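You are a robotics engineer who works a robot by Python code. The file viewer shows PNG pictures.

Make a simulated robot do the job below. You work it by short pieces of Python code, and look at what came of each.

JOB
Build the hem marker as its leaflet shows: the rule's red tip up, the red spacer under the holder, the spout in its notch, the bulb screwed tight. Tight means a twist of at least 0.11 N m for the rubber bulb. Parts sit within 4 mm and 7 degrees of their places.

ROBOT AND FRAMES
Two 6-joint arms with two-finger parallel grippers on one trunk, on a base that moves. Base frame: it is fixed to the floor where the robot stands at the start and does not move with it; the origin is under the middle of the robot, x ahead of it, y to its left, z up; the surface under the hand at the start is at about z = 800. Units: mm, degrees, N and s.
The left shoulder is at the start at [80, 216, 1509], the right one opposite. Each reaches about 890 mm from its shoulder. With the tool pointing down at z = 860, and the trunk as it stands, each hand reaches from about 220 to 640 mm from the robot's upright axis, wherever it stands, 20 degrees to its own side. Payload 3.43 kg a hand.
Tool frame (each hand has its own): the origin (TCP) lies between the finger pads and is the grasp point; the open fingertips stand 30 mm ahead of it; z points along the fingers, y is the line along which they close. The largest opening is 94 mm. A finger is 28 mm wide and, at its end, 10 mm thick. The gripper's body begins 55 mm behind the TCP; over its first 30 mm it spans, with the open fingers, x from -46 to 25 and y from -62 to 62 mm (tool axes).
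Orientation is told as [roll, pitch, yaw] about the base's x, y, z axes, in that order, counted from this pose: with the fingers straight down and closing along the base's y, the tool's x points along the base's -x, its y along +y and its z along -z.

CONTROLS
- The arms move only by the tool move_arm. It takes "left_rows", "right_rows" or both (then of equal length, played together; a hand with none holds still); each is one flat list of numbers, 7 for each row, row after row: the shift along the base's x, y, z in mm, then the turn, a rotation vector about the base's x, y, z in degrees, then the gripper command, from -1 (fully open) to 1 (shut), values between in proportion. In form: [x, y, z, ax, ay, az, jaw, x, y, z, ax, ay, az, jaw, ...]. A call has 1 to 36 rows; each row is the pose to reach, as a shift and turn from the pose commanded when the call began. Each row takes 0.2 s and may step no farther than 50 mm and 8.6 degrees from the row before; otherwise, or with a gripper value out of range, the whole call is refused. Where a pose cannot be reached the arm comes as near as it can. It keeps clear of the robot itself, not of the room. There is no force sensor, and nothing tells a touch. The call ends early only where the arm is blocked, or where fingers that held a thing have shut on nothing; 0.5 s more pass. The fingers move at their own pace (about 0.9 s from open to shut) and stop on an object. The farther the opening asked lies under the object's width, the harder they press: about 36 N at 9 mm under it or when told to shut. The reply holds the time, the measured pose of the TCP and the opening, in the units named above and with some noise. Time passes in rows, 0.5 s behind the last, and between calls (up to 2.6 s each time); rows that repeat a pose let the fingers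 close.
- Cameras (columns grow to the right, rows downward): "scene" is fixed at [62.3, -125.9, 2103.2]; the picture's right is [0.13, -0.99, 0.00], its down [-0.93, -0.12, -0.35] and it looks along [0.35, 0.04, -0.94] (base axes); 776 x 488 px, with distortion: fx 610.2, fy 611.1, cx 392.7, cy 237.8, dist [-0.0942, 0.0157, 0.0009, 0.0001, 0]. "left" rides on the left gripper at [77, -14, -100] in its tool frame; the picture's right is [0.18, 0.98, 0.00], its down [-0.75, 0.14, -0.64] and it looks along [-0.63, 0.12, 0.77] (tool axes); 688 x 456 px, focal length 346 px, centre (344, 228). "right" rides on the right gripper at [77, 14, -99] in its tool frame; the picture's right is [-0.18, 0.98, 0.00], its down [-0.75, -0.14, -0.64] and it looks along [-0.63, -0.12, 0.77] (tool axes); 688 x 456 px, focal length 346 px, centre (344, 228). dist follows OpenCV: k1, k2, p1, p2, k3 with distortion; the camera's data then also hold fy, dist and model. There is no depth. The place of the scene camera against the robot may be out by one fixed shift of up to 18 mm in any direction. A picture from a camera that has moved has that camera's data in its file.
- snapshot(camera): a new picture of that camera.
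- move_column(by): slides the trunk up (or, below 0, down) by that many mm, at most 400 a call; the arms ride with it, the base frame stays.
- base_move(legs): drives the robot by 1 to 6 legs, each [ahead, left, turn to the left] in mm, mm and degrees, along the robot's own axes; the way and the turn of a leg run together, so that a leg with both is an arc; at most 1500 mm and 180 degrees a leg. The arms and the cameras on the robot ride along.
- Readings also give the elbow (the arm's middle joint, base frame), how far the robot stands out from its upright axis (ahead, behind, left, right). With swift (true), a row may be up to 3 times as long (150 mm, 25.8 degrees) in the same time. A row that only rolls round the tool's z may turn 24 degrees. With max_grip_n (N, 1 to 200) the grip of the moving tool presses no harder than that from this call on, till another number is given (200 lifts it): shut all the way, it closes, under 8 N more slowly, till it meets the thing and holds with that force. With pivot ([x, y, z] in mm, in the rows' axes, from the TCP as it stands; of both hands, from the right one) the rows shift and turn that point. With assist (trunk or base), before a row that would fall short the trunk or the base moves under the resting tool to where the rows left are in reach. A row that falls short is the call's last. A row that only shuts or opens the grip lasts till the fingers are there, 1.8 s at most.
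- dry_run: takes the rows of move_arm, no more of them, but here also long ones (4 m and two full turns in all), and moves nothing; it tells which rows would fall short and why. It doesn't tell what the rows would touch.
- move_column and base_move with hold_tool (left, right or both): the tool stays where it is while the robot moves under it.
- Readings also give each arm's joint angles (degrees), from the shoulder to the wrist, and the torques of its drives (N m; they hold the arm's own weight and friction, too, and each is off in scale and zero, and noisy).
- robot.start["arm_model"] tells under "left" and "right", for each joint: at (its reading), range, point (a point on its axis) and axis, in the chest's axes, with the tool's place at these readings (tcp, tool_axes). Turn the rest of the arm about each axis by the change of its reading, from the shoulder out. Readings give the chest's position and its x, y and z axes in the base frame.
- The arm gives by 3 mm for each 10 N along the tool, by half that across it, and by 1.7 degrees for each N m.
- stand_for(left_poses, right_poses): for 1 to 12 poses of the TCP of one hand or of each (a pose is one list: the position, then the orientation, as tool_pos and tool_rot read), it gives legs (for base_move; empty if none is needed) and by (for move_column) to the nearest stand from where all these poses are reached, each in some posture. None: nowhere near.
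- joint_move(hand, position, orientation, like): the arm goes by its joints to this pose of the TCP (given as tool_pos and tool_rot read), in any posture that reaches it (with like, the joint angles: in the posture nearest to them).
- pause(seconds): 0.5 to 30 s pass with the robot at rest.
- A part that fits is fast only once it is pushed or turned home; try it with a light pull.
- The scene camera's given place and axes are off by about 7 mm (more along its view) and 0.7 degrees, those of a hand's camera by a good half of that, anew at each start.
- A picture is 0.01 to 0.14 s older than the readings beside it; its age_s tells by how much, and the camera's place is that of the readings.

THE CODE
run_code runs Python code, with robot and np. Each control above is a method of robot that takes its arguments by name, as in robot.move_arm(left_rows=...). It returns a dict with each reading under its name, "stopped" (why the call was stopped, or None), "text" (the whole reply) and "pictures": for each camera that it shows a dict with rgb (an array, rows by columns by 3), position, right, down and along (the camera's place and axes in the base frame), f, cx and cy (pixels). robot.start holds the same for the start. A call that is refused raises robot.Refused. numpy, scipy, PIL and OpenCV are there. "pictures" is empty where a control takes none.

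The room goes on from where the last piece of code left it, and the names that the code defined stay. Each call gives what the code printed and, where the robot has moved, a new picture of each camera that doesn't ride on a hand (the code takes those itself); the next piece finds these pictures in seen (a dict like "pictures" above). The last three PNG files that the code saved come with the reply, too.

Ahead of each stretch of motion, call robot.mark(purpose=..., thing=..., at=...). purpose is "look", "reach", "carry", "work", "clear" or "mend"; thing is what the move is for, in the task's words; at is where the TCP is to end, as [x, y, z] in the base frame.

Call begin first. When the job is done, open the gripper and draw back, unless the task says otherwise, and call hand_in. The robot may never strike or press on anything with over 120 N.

Request:
begin()

```text
The code runs in /workdir/runs/start0.
t: 0.0
left_tool_pos: [613.2, 179.0, 1119.5]
left_tool_rot: [0.1, 0.0, 0.0]
left_gripper_width: 94.1
left_joint angles: [-3.9, 33.2, 0.0, 81.5, 0.0, -114.7, 3.9]
left_joint torques: [-0.53, 18.26, -0.52, 6.69, -0.09, -0.1, 0.19]
left_elbow: [310.5, 200.5, 1226.8]
right_tool_pos: [407.1, -214.3, 1020.0]
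right_tool_rot: [0.0, 0.0, 0.0]
right_gripper_width: 93.7
right_joint angles: [-0.3, -2.9, 0.0, 114.2, 0.0, -111.2, 0.3]
right_joint torques: [-0.08, 8.1, -0.31, 6.15, 0.11, 0.01, -0.06]
right_elbow: [96.0, -214.0, 1144.5]
trunk travel left (down, up): [-840.0, 0.0]
robot x, y, heading: [1.1, 3.0, -0.2]
stands out: [659.0, 332.0, 304.0, 305.0]
chest position: [0.9, -0.4, 1508.4]
chest axes: [[1.0, 0.0, -0.0002], [0.0, 1.0, 0.0], [0.0002, 0.0, 1.0]]
at 0 s; pictures: scene
```

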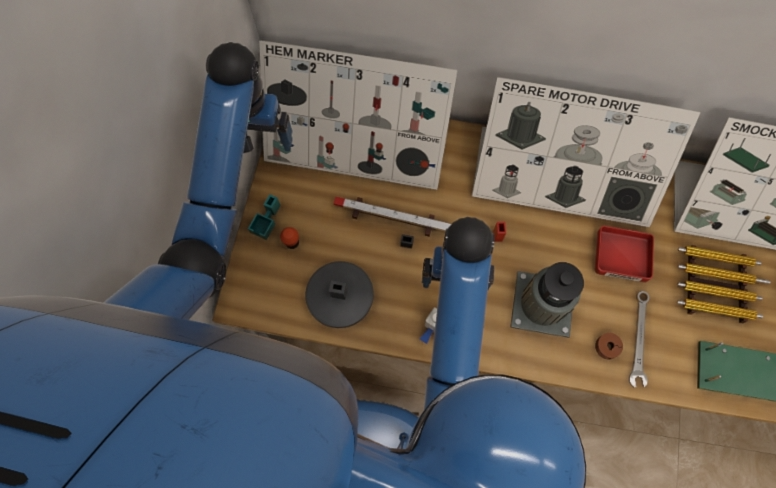

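```python
from PIL import Image
import cv2, json
print(robot.start.keys())
print(robot.start['arm_model'])
def snap(c, name=None, scale=1):
    r = robot.snapshot(camera=c)
    p = r['pictures'][c]
    im = Image.fromarray(p['rgb'])
    if scale!=1: im = im.resize((int(im.width*scale), int(im.height*scale)), Image.LANCZOS)
    im.save((name or c)+'.png')
    return p
S0 = snap('scene', scale=2)
L0 = snap('left', scale=2)
R0 = snap('right', scale=2)
for p in (S0,L0,R0): print({k:v for k,v in p.items() if k!='rgb'})
```

```text
dict_keys(['stopped', 'text', 't', 'left_tool_pos', 'left_tool_rot', 'left_gripper_width', 'left_joint angles', 'left_joint torques', 'left_elbow', 'right_tool_pos', 'right_tool_rot', 'right_gripper_width', 'right_joint angles', 'right_joint torques', 'right_elbow', 'trunk travel left (down, up)', 'robot x, y, heading', 'stands out', 'chest position', 'chest axes', 'pictures', 'arm_model'])
{'left': {'at': [-3.93, 33.24, 0.0, 81.49, 0.0, -114.73, 3.93], 'range': [[-107.0, 107.0], [-66.0, 124.0], [0.0, 0.0], [2.0, 147.0], [-164.0, 164.0], [-115.0, 115.0], [-172.0, 172.0]], 'point': [[79.6, 215.6, 102.1], [79.7, 215.6, 0.2], [139.1, 211.6, -90.7], [308.8, 199.9, -282.6], [416.3, 192.5, -273.7], [612.0, 179.1, -183.3], [612.0, 179.1, -253.3]], 'axis': [[-0.0002, 0.0, 1.0], [-0.0685, -0.9976, 0.0], [0.0, 0.0, 0.0], [-0.0685, -0.9976, 0.0], [-0.9061, 0.0623, -0.4185], [-0.0685, -0.9976, -0.0001], [-0.0002, 0.0, 1.0]], 'slides': [False, False, False, False, False, False, False], 'tcp': [612.0, 179.1, -388.3], 'tool_axes': [[-1.0, 0.0, -0.0002], [0.0, 1.0, 0.0], [0.0002, 0.0, -1.0]]}, 'right': {'at': [-0.3, -2.93, 0.0, 114.15, -0.01, -111.22, 0.3], 'range': [[-107.0, 107.0], [-66.0, 124.0], [0.0, 0.0], [2.0, 147.0], [-164.0, 164.0], [-115.0, 115.0], [-172.0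, 172.0]], 'point': [[79.6, -215.6, 102.1], [79.7, -215.6, 0.2], [74.1, -215.6, -108.4], [98.2, -215.5, -363.6], [206.3, -215.0, -361.3], [407.6, -213.9, -283.1], [407.6, -213.9, -353.1]], 'axis': [[0.0002, 0.0, -1.0], [0.0051, -1.0, 0.0], [0.0, 0.0, 0.0], [0.0051, -1.0, 0.0], [0.9321, 0.0048, 0.3622], [0.0051, -1.0, 0.0001], [0.0003, -0.0001, -1.0]], 'slides': [False, False, False, False, False, False, False], 'tcp': [407.6, -214.0, -488.1], 'tool_axes': [[-1.0, 0.0, -0.0003], [0.0, 1.0, -0.0001], [0.0003, -0.0001, -1.0]]}}
{'position': array([  62.3, -125.9, 2103.2]), 'right': array([ 0.1264, -0.992 ,  0.    ]), 'down': array([-0.9275, -0.1182, -0.3546]), 'along': array([ 0.3518,  0.0448, -0.935 ]), 'f': 610.2, 'cx': 392.7, 'cy': 237.8, 'fy': 611.1, 'dist': array([-0.0942,  0.0157,  0.0009,  0.0001,  0.    ]), 'model': 'radial', 'age_s': 0.069}
{'position': array([ 534.6,  163.5, 1219.7]), 'right': array([-0.1841,  0.9829,  0.0024]), 'down': array([0.7534, 0.1395, 0.6426]), 'along': array([ 0.6312,  0.1202, -0.7662]), 'f': 346.1, 'cx': 344.0, 'cy': 228.0, 'age_s': 0.042}
{'position': array([ 330.8, -200.7, 1117.5]), 'right': array([ 0.1828,  0.9832, -0.0012]), 'down': array([ 0.7545, -0.1395,  0.6413]), 'along': array([ 0.6303, -0.1182, -0.7673]), 'f': 346.1, 'cx': 344.0, 'cy': 228.0, 'age_s': 0.015}
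at 0 s; pictures: scene.png, left.png, right.png
```

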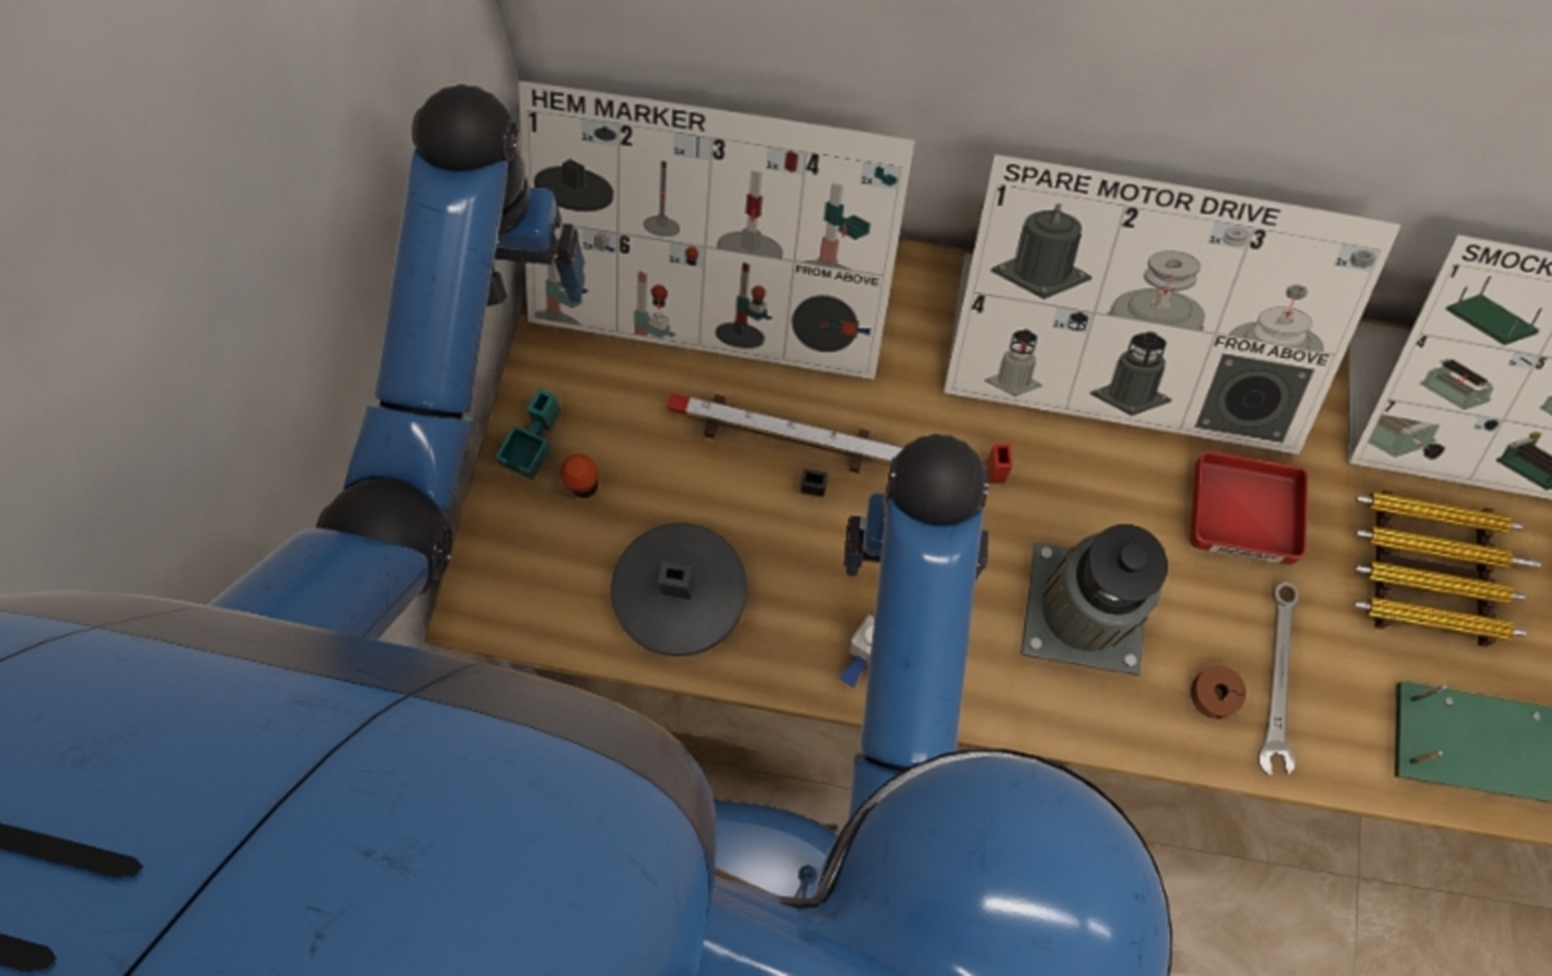

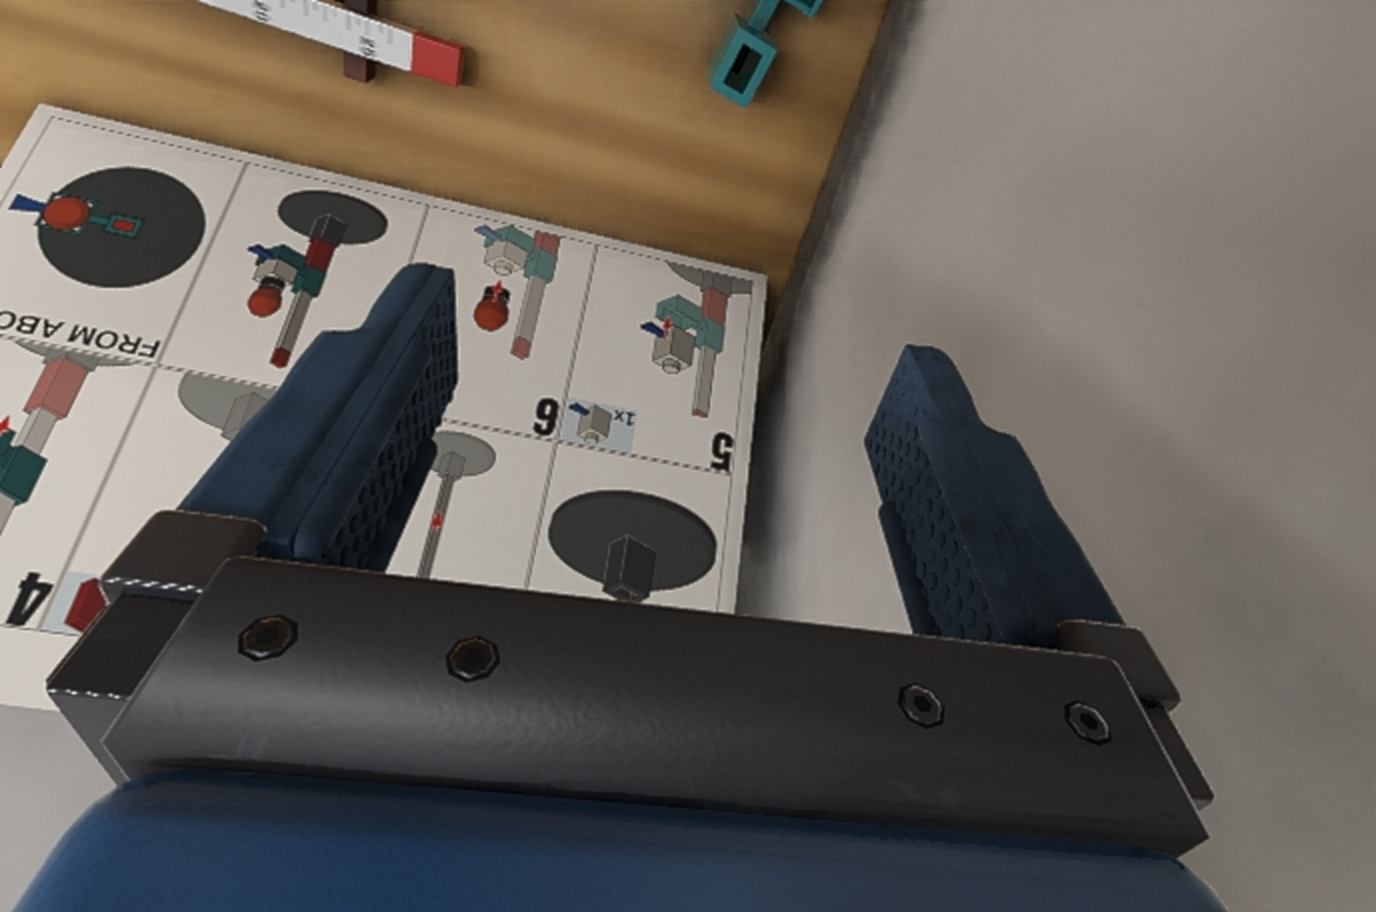

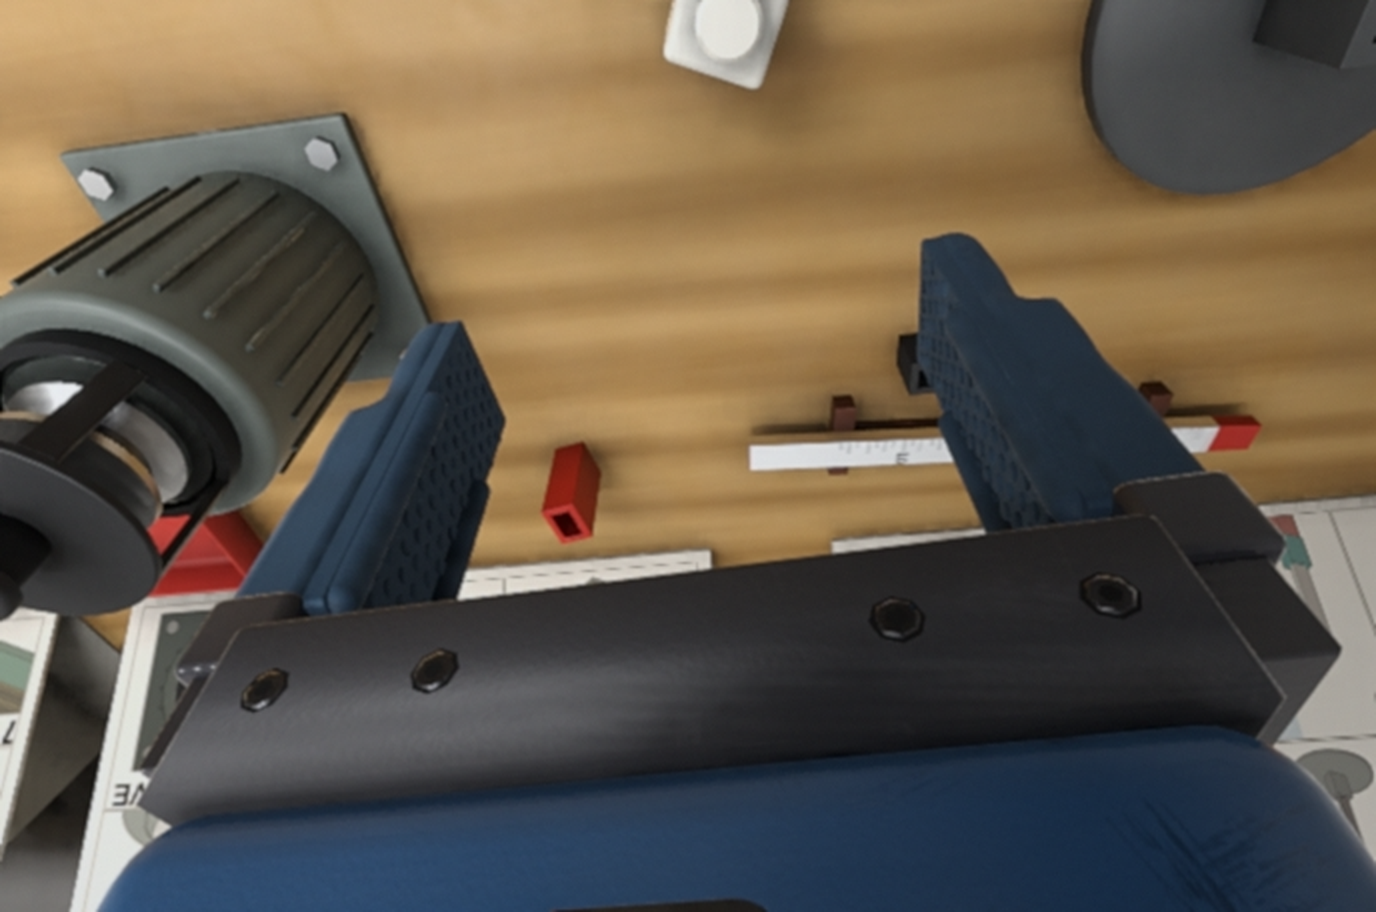

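```python
def avg(c, n=6):
    ps=[robot.snapshot(camera=c)['pictures'][c] for _ in range(n)]
    p=dict(ps[-1]); p['rgb']=np.mean([q['rgb'].astype(float) for q in ps],0).round().astype(np.uint8)
    for k in ('position','right','down','along'):
        p[k]=np.mean([q[k] for q in ps],0)
    return p
def crop(p, box, s, name, rot=False, grid=0):
    im=Image.fromarray(p['rgb']).crop(box)
    im=im.resize((int(im.width*s),int(im.height*s)),Image.BICUBIC)
    if grid:
        from PIL import ImageDraw
        d=ImageDraw.Draw(im)
        for x in range((box[0]//grid+1)*grid, box[2], grid):
            X=(x-box[0]+0.5)*s; d.line([(X,0),(X,6)],fill=(255,255,0)); d.text((X+2,6),str(x),fill=(255,255,0))
        for y in range((box[1]//grid+1)*grid, box[3], grid):
            Y=(y-box[1]+0.5)*s; d.line([(0,Y),(6,Y)],fill=(255,255,0)); d.text((8,Y-5),str(y),fill=(255,255,0))
    if rot: im=im.rotate(180)
    im.save(name+'.png')
S0=avg('scene'); L0=avg('left'); R0=avg('right')
crop(S0,(255,35,465,195),7,'a')
crop(L0,(0,40,400,320),3.6,'b',rot=True)
crop(S0,(235,180,525,355),5,'c',grid=20)
print(L0['position'],R0['position'])
```

```text
[ 534.6  163.5 1219.7] [ 330.8 -200.7 1117.5]
at 0 s; pictures: a.png, b.png, c.png
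```

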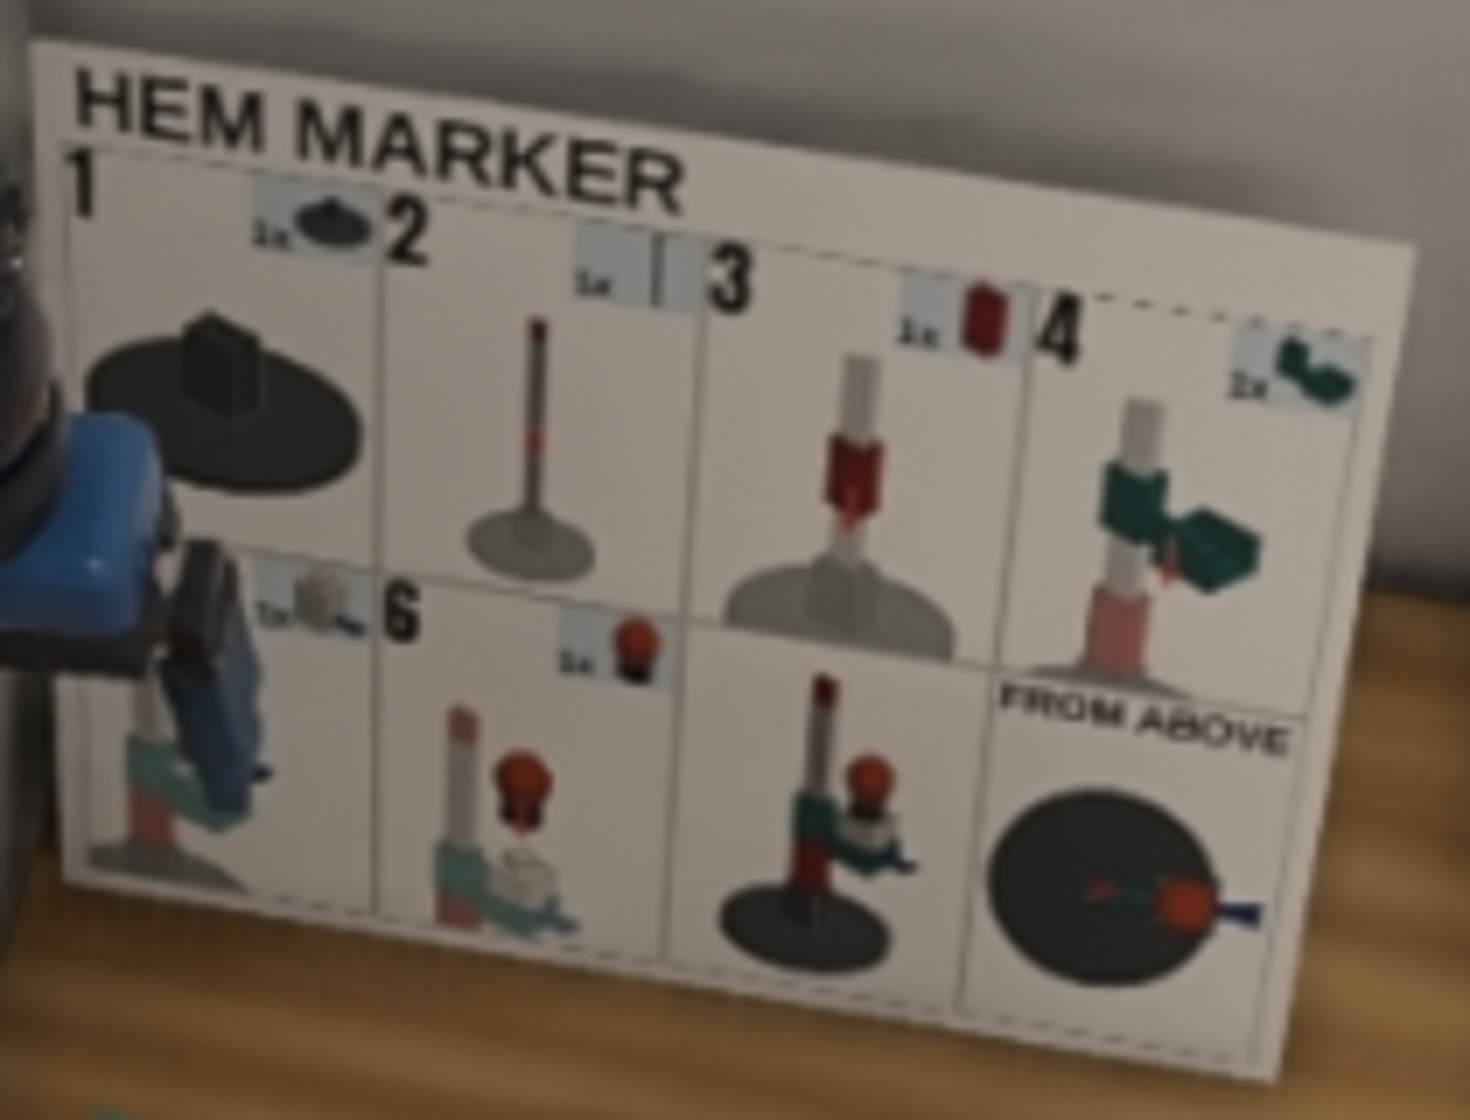

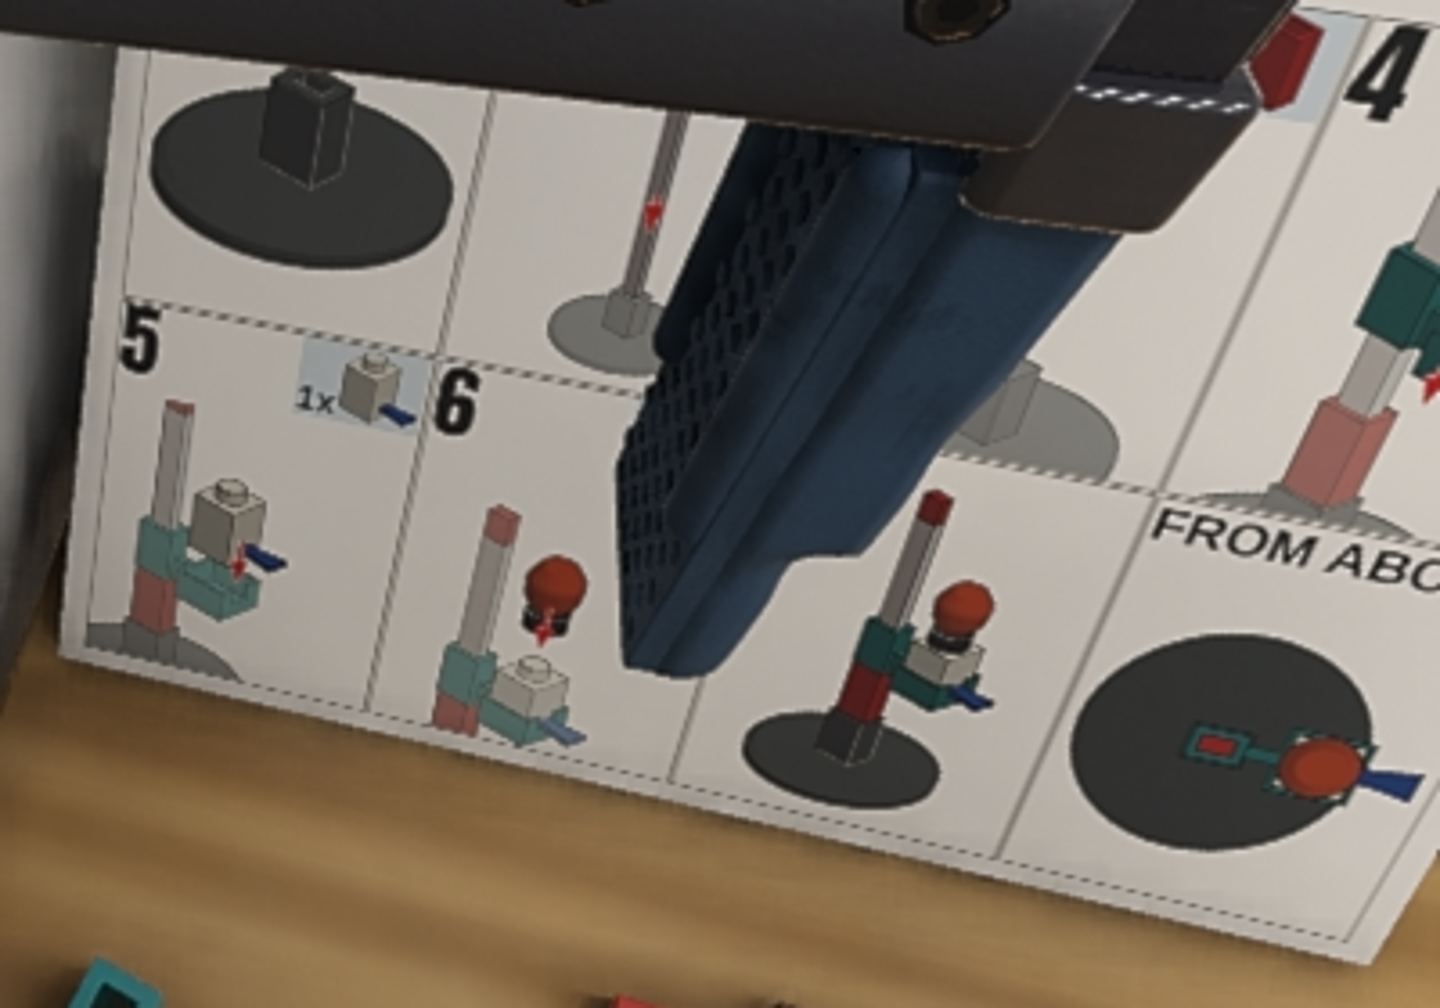

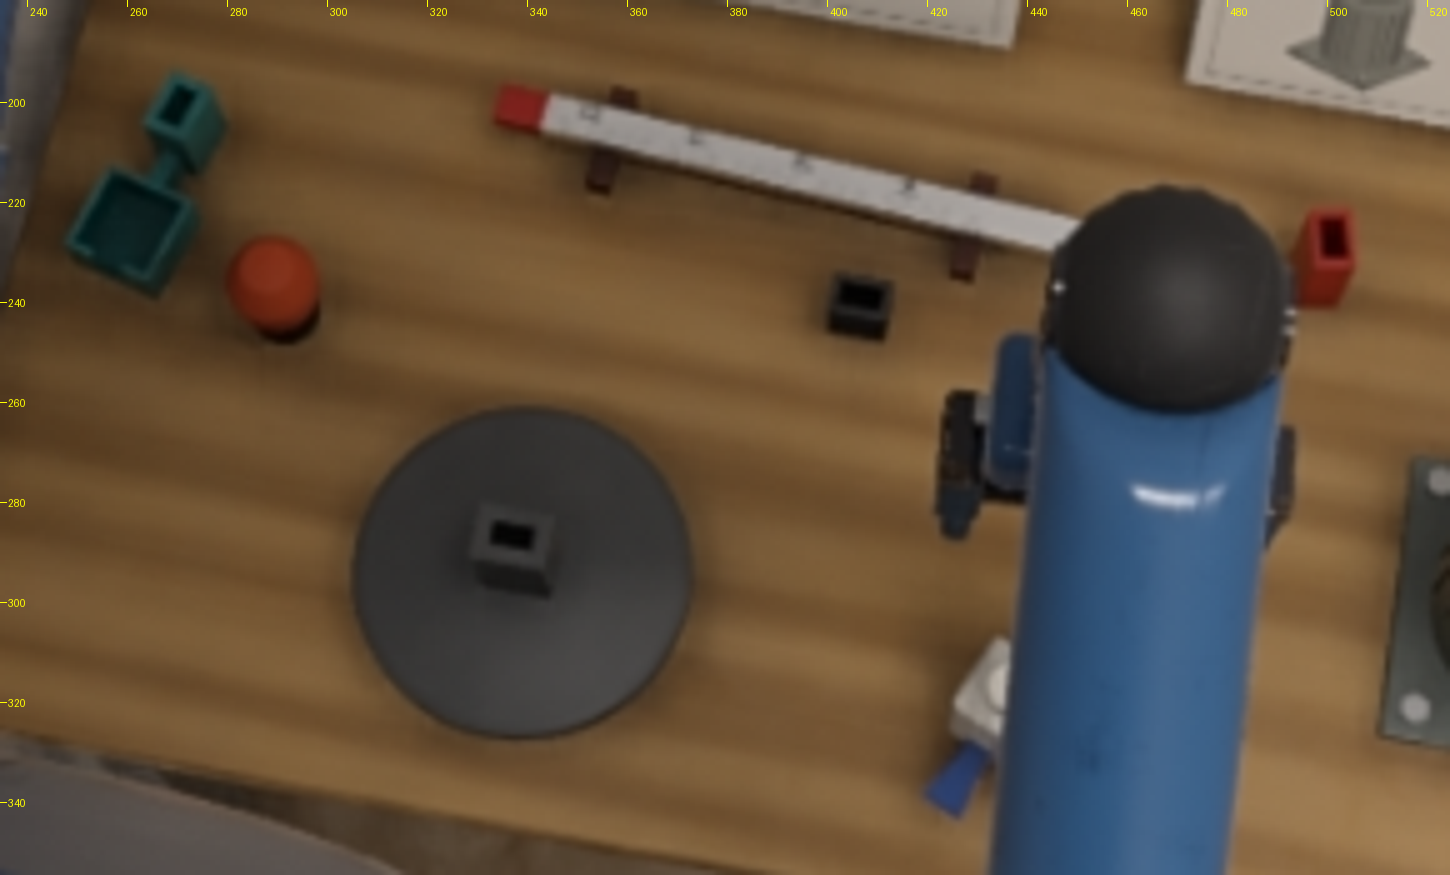

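```python
def ray(p,u,v):
    if 'dist' in p:
        K=np.array([[p['f'],0,p['cx']],[0,p['fy'],p['cy']],[0,0,1]])
        x,y=cv2.undistortPoints(np.array([[[u,v]]],float),K,np.array(p['dist']))[0,0]
    else:
        x=(u-p['cx'])/p['f']; y=(v-p['cy'])/p['f']
    d=x*p['right']+y*p['down']+p['along']
    return np.array(p['position'],float), d/np.linalg.norm(d)
def onz(p,u,v,z):
    o,d=ray(p,u,v); return o+d*(z-o[2])/d[2]
def proj(p,P):
    P=np.atleast_2d(np.array(P,float))-p['position']
    x=P@p['right']/(P@p['along']); y=P@p['down']/(P@p['along'])
    if 'dist' in p:
        k1,k2,p1,p2,k3=p['dist']; r2=x*x+y*y; g=1+k1*r2+k2*r2**2+k3*r2**3
        x,y=x*g+2*p1*x*y+p2*(r2+2*x*x), y*g+p1*(r2+2*y*y)+2*p2*x*y
    return np.c_[x*p['f']+p['cx'], y*p.get('fy',p['f'])+p['cy']]
def tri(*obs):
    A=np.zeros((3,3)); b=np.zeros(3); rs=[ray(*o) for o in obs]
    for o,d in rs:
        M=np.eye(3)-np.outer(d,d); A+=M; b+=M@o
    X=np.linalg.solve(A,b)
    return X, [round(float(np.linalg.norm(np.cross(X-o,d))),1) for o,d in rs]
np.set_printoptions(precision=1,suppress=True)
crop(L0,(90,0,430,70),4.4,'a',grid=10)
crop(R0,(255,150,645,290),3.8,'b',grid=10)
crop(R0,(310,0,688,110),3.9,'c',grid=10)
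```

```text
at 0 s; pictures: a.png, b.png, c.png
```

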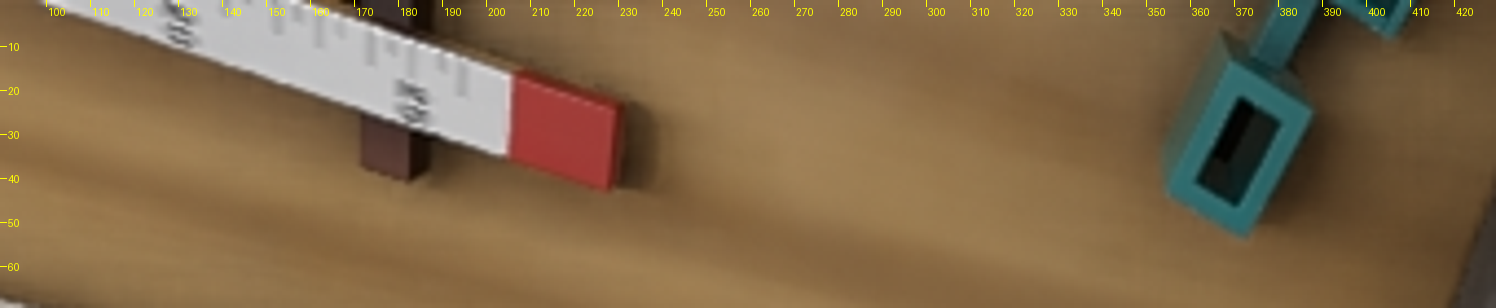

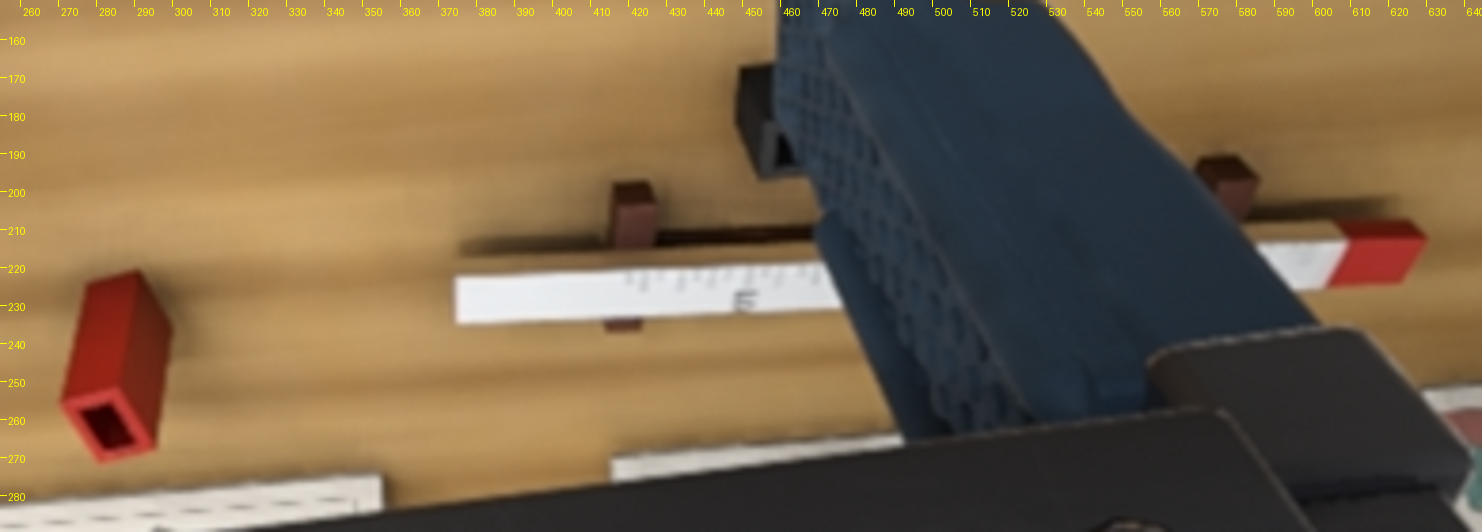

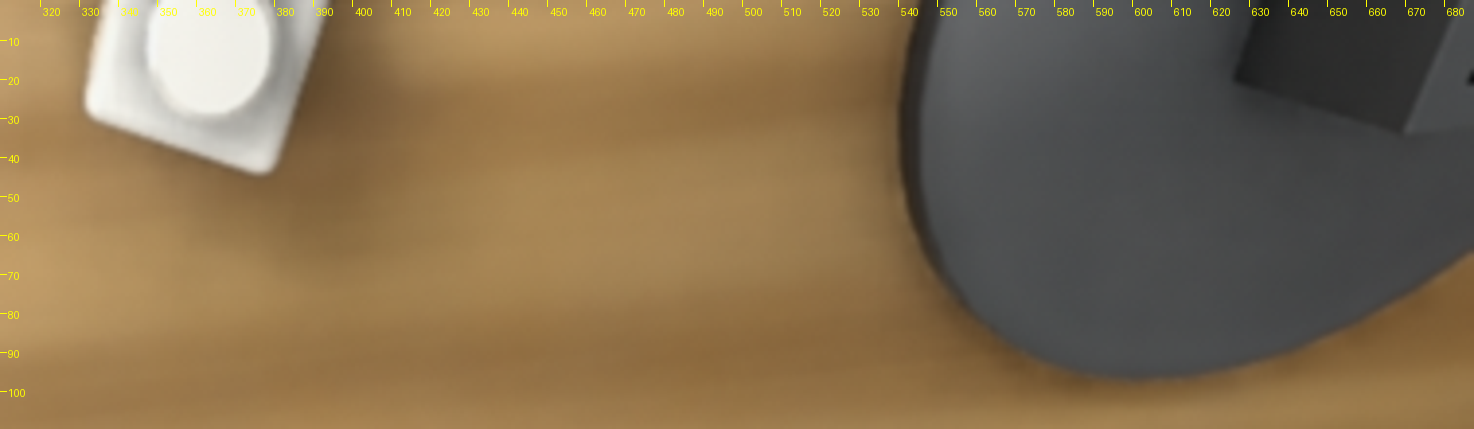

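```python
pairs=[((230.5,23),(630.3,212),(333.2,203.5)),((228.5,42.5),(623.8,223.8),(335.2,196.6)),((206,15.8),(609.8,212.5),(342.3,205.3)),((204.8,35.2),(603.8,224.8),(344.3,198.3))]
for l,r,s in pairs:
    X,e=tri((L0,*l),(R0,*r)); print(X,e, proj(S0,X), s, tri((S0,*s),(R0,*r)), tri((S0,*s),(L0,*l)))
for z in (800,810,820):
  print(z,'rule other end', onz(R0,374.5,222.3,z), onz(R0,374.7,234.8,z))
  print(z,'rule red end', onz(R0,630.3,212,z), onz(R0,623.8,223.8,z))
print('disc', [onz(S0,*q,808) for q in [(305,294),(373,294),(339,261),(339,327)]])
print('socket top', [onz(S0,*q,850) for q in [(330.5,280.5),(345.5,282),(344,293),(328.7,291)]])
print('spacer', [onz(R0,*q,800) for q in [(277.5,224),(291,220.5),(300,236)]])
print('holder', [onz(S0,*q,820) for q in [(256.5,213),(273.5,219.5),(265,235.5),(247.5,227.5)]], onz(S0,270.5,200.5,840), onz(L0,371,34,840), tri((S0,270.5,200.5),(L0,371,34)))
print('bulb', onz(S0,289,236,850), onz(S0,291.5,242,800))
print('jar', onz(S0,437,317,850), onz(R0,363,11,850), onz(S0,423,341,810))
crop(S0,(240,185,310,255),14,'a',grid=5)
crop(S0,(300,255,380,335),12,'b',grid=5)
crop(S0,(395,205,525,355),7,'c',grid=5)
```

```text
[618.2  65.  814.3] [3.5, 3.5] [[341.2 202.6]] (333.2, 203.5) (array([626. ,  83.3, 796.5]), [5.0, 5.0]) (array([607.5,  74.8, 846.4]), [7.6, 7.6])
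[636.   63.1 814.5] [4.5, 4.5] [[343.2 195.8]] (335.2, 196.6) (array([643.6,  81.4, 796.9]), [4.8, 4.8]) (array([623.5,  73. , 850.1]), [7.5, 7.5])
[615.1  41.9 815.4] [4.6, 4.6] [[350.8 204.8]] (342.3, 205.3) (array([624.6,  61.6, 794.7]), [4.7, 4.7]) (array([604.9,  53.4, 849.2]), [7.8, 7.8])
[632.7  40.1 816.1] [5.0, 5.0] [[352.7 197.9]] (344.3, 198.3) (array([642.3,  59.5, 795.7]), [4.7, 4.7]) (array([620.7,  51.8, 852.6]), [7.4, 7.4])
800 rule other end [ 589.5 -212.6  800. ] [ 609.  -214.9  800. ]
800 rule red end [627.9  78.5 800. ] [645.4  76.8 800. ]
810 rule other end [ 581.4 -212.3  810. ] [ 600.2 -214.4  810. ]
810 rule red end [618.5  69.7 810. ] [635.5  68.1 810. ]
820 rule other end [ 573.2 -211.9  820. ] [ 591.5 -214.   820. ]
820 rule red end [609.2  60.9 820. ] [625.6  59.3 820. ]
disc [array([394.4, 110.8, 808. ]), array([413.5, -37.6, 808. ]), array([479.4,  48.5, 808. ]), array([331.3,  25.1, 808. ])]
socket top [array([420.1,  54. , 850. ]), array([420.9,  21.6, 850. ]), array([396.4,  21. , 850. ]), array([396.6,  54.1, 850. ])]
spacer [array([ 571.2, -325.9,  800. ]), array([ 569. , -308.7,  800. ]), array([ 594.4, -304.7,  800. ])]
holder [array([566. , 253.5, 820. ]), array([555. , 211.3, 820. ]), array([514.2, 222.8, 820. ]), array([528.2, 266.6, 820. ])] [592.4 222.1 840. ] [600.2 203.5 840. ] (array([592.2, 210.1, 854.1]), [9.8, 9.8])
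bulb [509.2 161.5 850. ] [513.3 164.6 800. ]
jar [ 369.6 -180.4  850. ] [ 369.1 -195.4  850. ] [ 323.6 -157.9  810. ]
at 0 s; pictures: a.png, b.png, c.png
```

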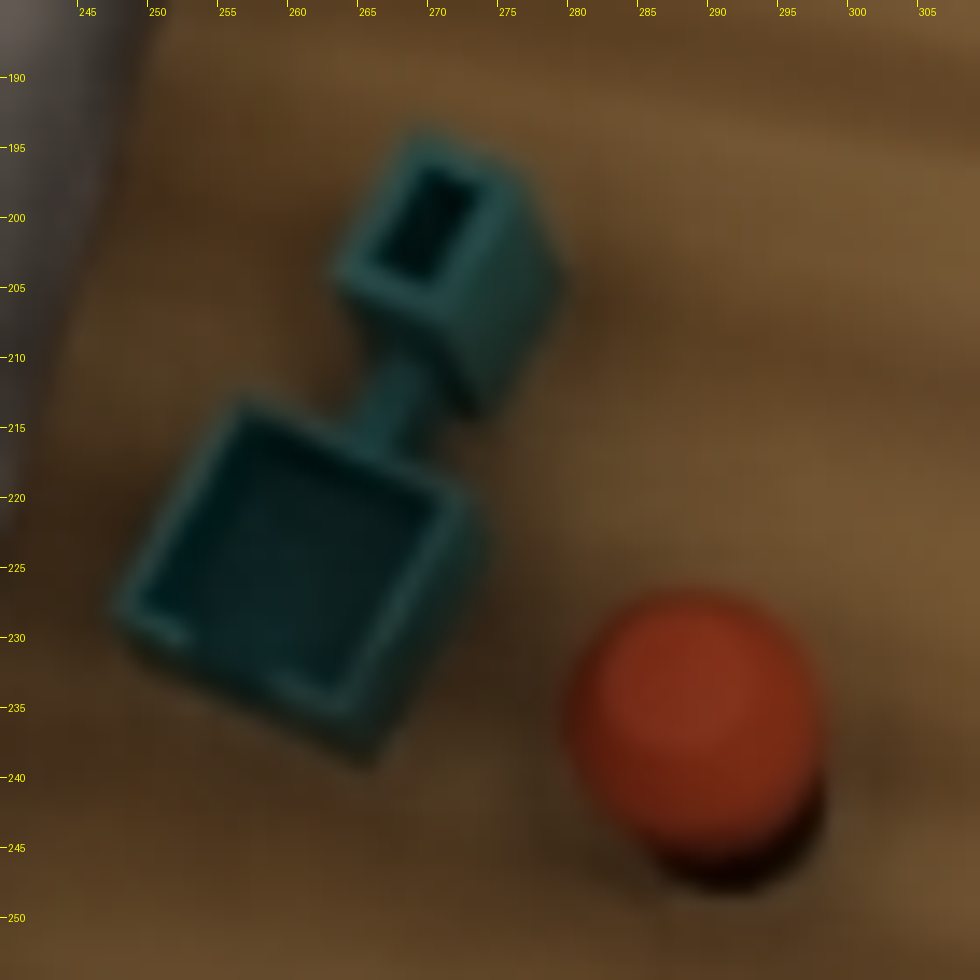

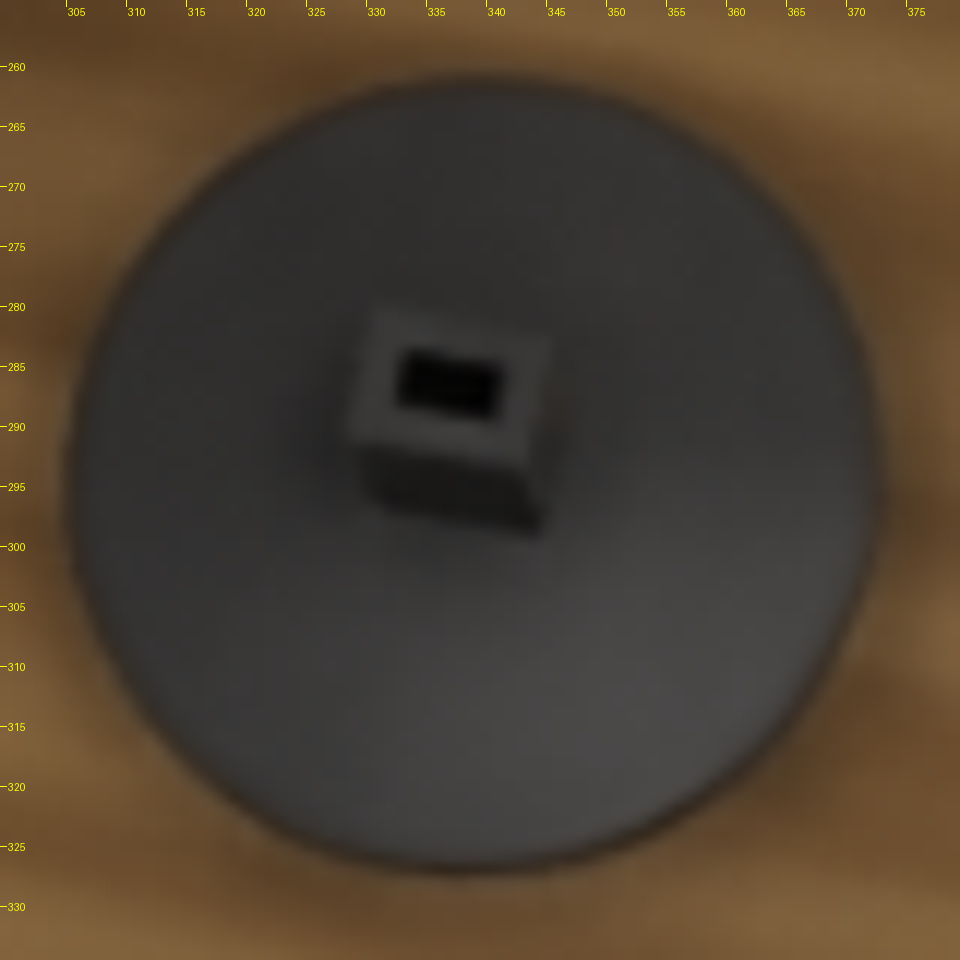

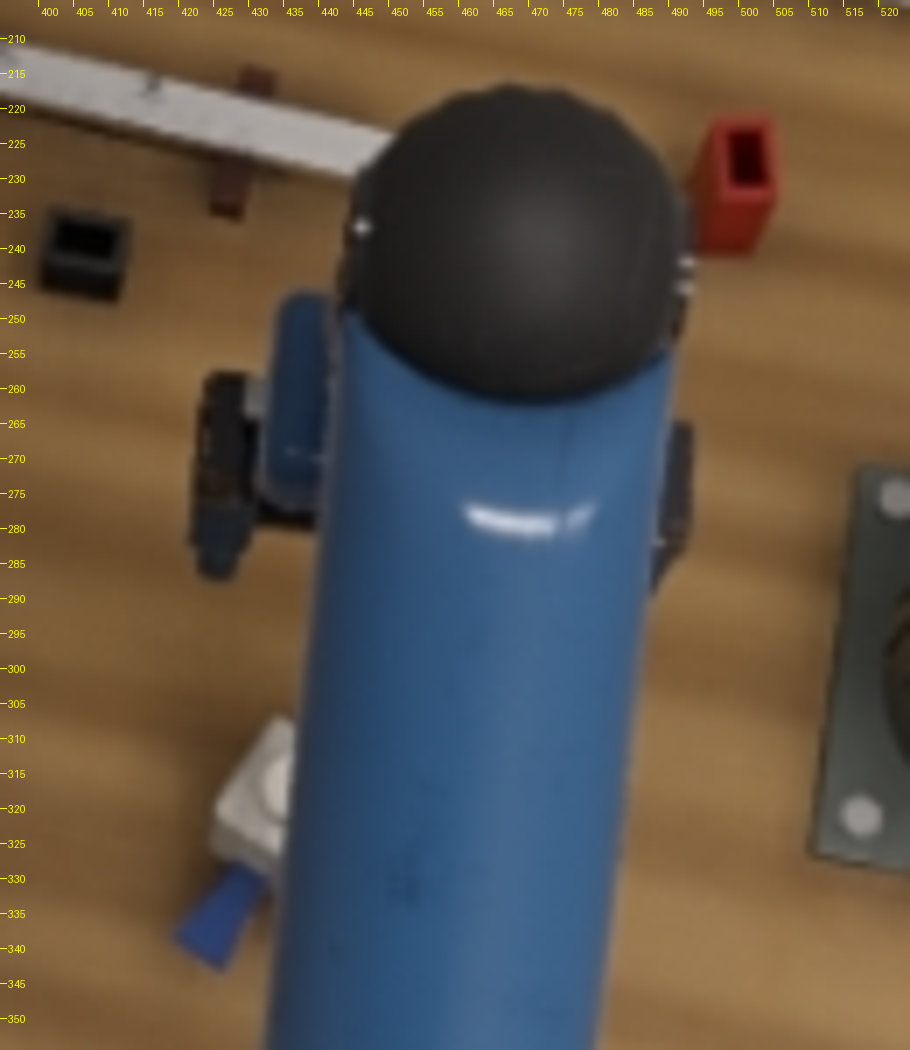

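```python
from scipy.spatial.transform import Rotation as Rot
from scipy.optimize import least_squares
print('wall/floor', onz(S0,243,329,0))
print('table corners', onz(S0,213,319,800), onz(S0,262,160,800), onz(S0,776,421,800), onz(L0,444,0,800), onz(L0,388,160,800))
print('leaflet bottom', onz(S0,263,161,800), onz(S0,437,188.5,800), onz(L0,383,137,800), onz(L0,20,51,800), onz(R0,416,270,800))
print('leaflet bottom tri', tri((L0,20,51),(R0,415.7,269.7)))
print('black', onz(S0,406.5,238.5,825))
print('motor plate', [onz(R0,*q,808) for q in [(31,76),(172,56)]], [onz(S0,*q,808) for q in [(517.5,271.5),(511,327),(570,336)]])
print('motor top', tri((S0,564,281),(R0,5,265)))
H=[onz(L0,*q,840) for q in [(371.6,21.3),(380.7,27.5),(371.2,46.6),(361.3,40)]]
print('hole',H,[np.linalg.norm(H[i]-H[i-1]) for i in range(4)])
H=[onz(L0,*q,840) for q in [(369.8,12.5),(388,24.8),(372.8,53.8),(354,43)]]
print('sleeve',H,[np.linalg.norm(H[i]-H[i-1]) for i in range(4)])
for i in range(4):
    r=robot.snapshot(camera='right'); print({k:r[k] for k in r if k not in('pictures','text')})
crop(S0,(180,0,330,170),7,'a',grid=10)
crop(S0,(190,280,480,470),5,'b',grid=10)
```

```text
wall/floor [447.8 453.5   0. ]
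table corners [314.1 303.8 800. ] [711.9 275.1 800. ] [ 242.  -928.9  800. ] [563.4 273.8 800. ] [750.9 265.9 800. ]
leaflet bottom [709.5 272.2 800. ] [ 689.1 -151.4  800. ] [719.7 250.7 800. ] [ 694.6 -169.8  800. ] [ 680.6 -168.7  800. ]
leaflet bottom tri (array([ 693.2, -170.5,  793.4]), [4.6, 4.6])
black [545.5 -95.5 825. ]
motor plate [array([ 370.3, -480.1,  808. ]), array([ 377.7, -354. ,  808. ])] [array([ 505.2, -350.4,  808. ]), array([ 377.7, -343.6,  808. ]), array([ 373.4, -472.4,  808. ])]
motor top (array([ 435.1, -411.2,  983.6]), [2.1, 2.1])
hole [array([589.6, 201.6, 840. ]), array([593.1, 211.4, 840. ]), array([611. , 206.3, 840. ]), array([607. , 195.4, 840. ])] [np.float64(18.50830163602696), np.float64(10.428060540630316), np.float64(18.642539365420635), np.float64(11.640135970812015)]
sleeve [array([582.9, 198.2, 840. ]), array([589.6, 217.7, 840. ]), array([617.1, 209.4, 840. ]), array([611. , 188.8, 840. ])] [np.float64(29.582081515423003), np.float64(20.61297164244758), np.float64(28.753698090237943), np.float64(21.485699269697232)]
{'stopped': None, 'taken': ''}
{'stopped': None, 'taken': ''}
{'stopped': None, 'taken': ''}
{'stopped': None, 'taken': ''}
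at 0 s; pictures: a.png, b.png
```

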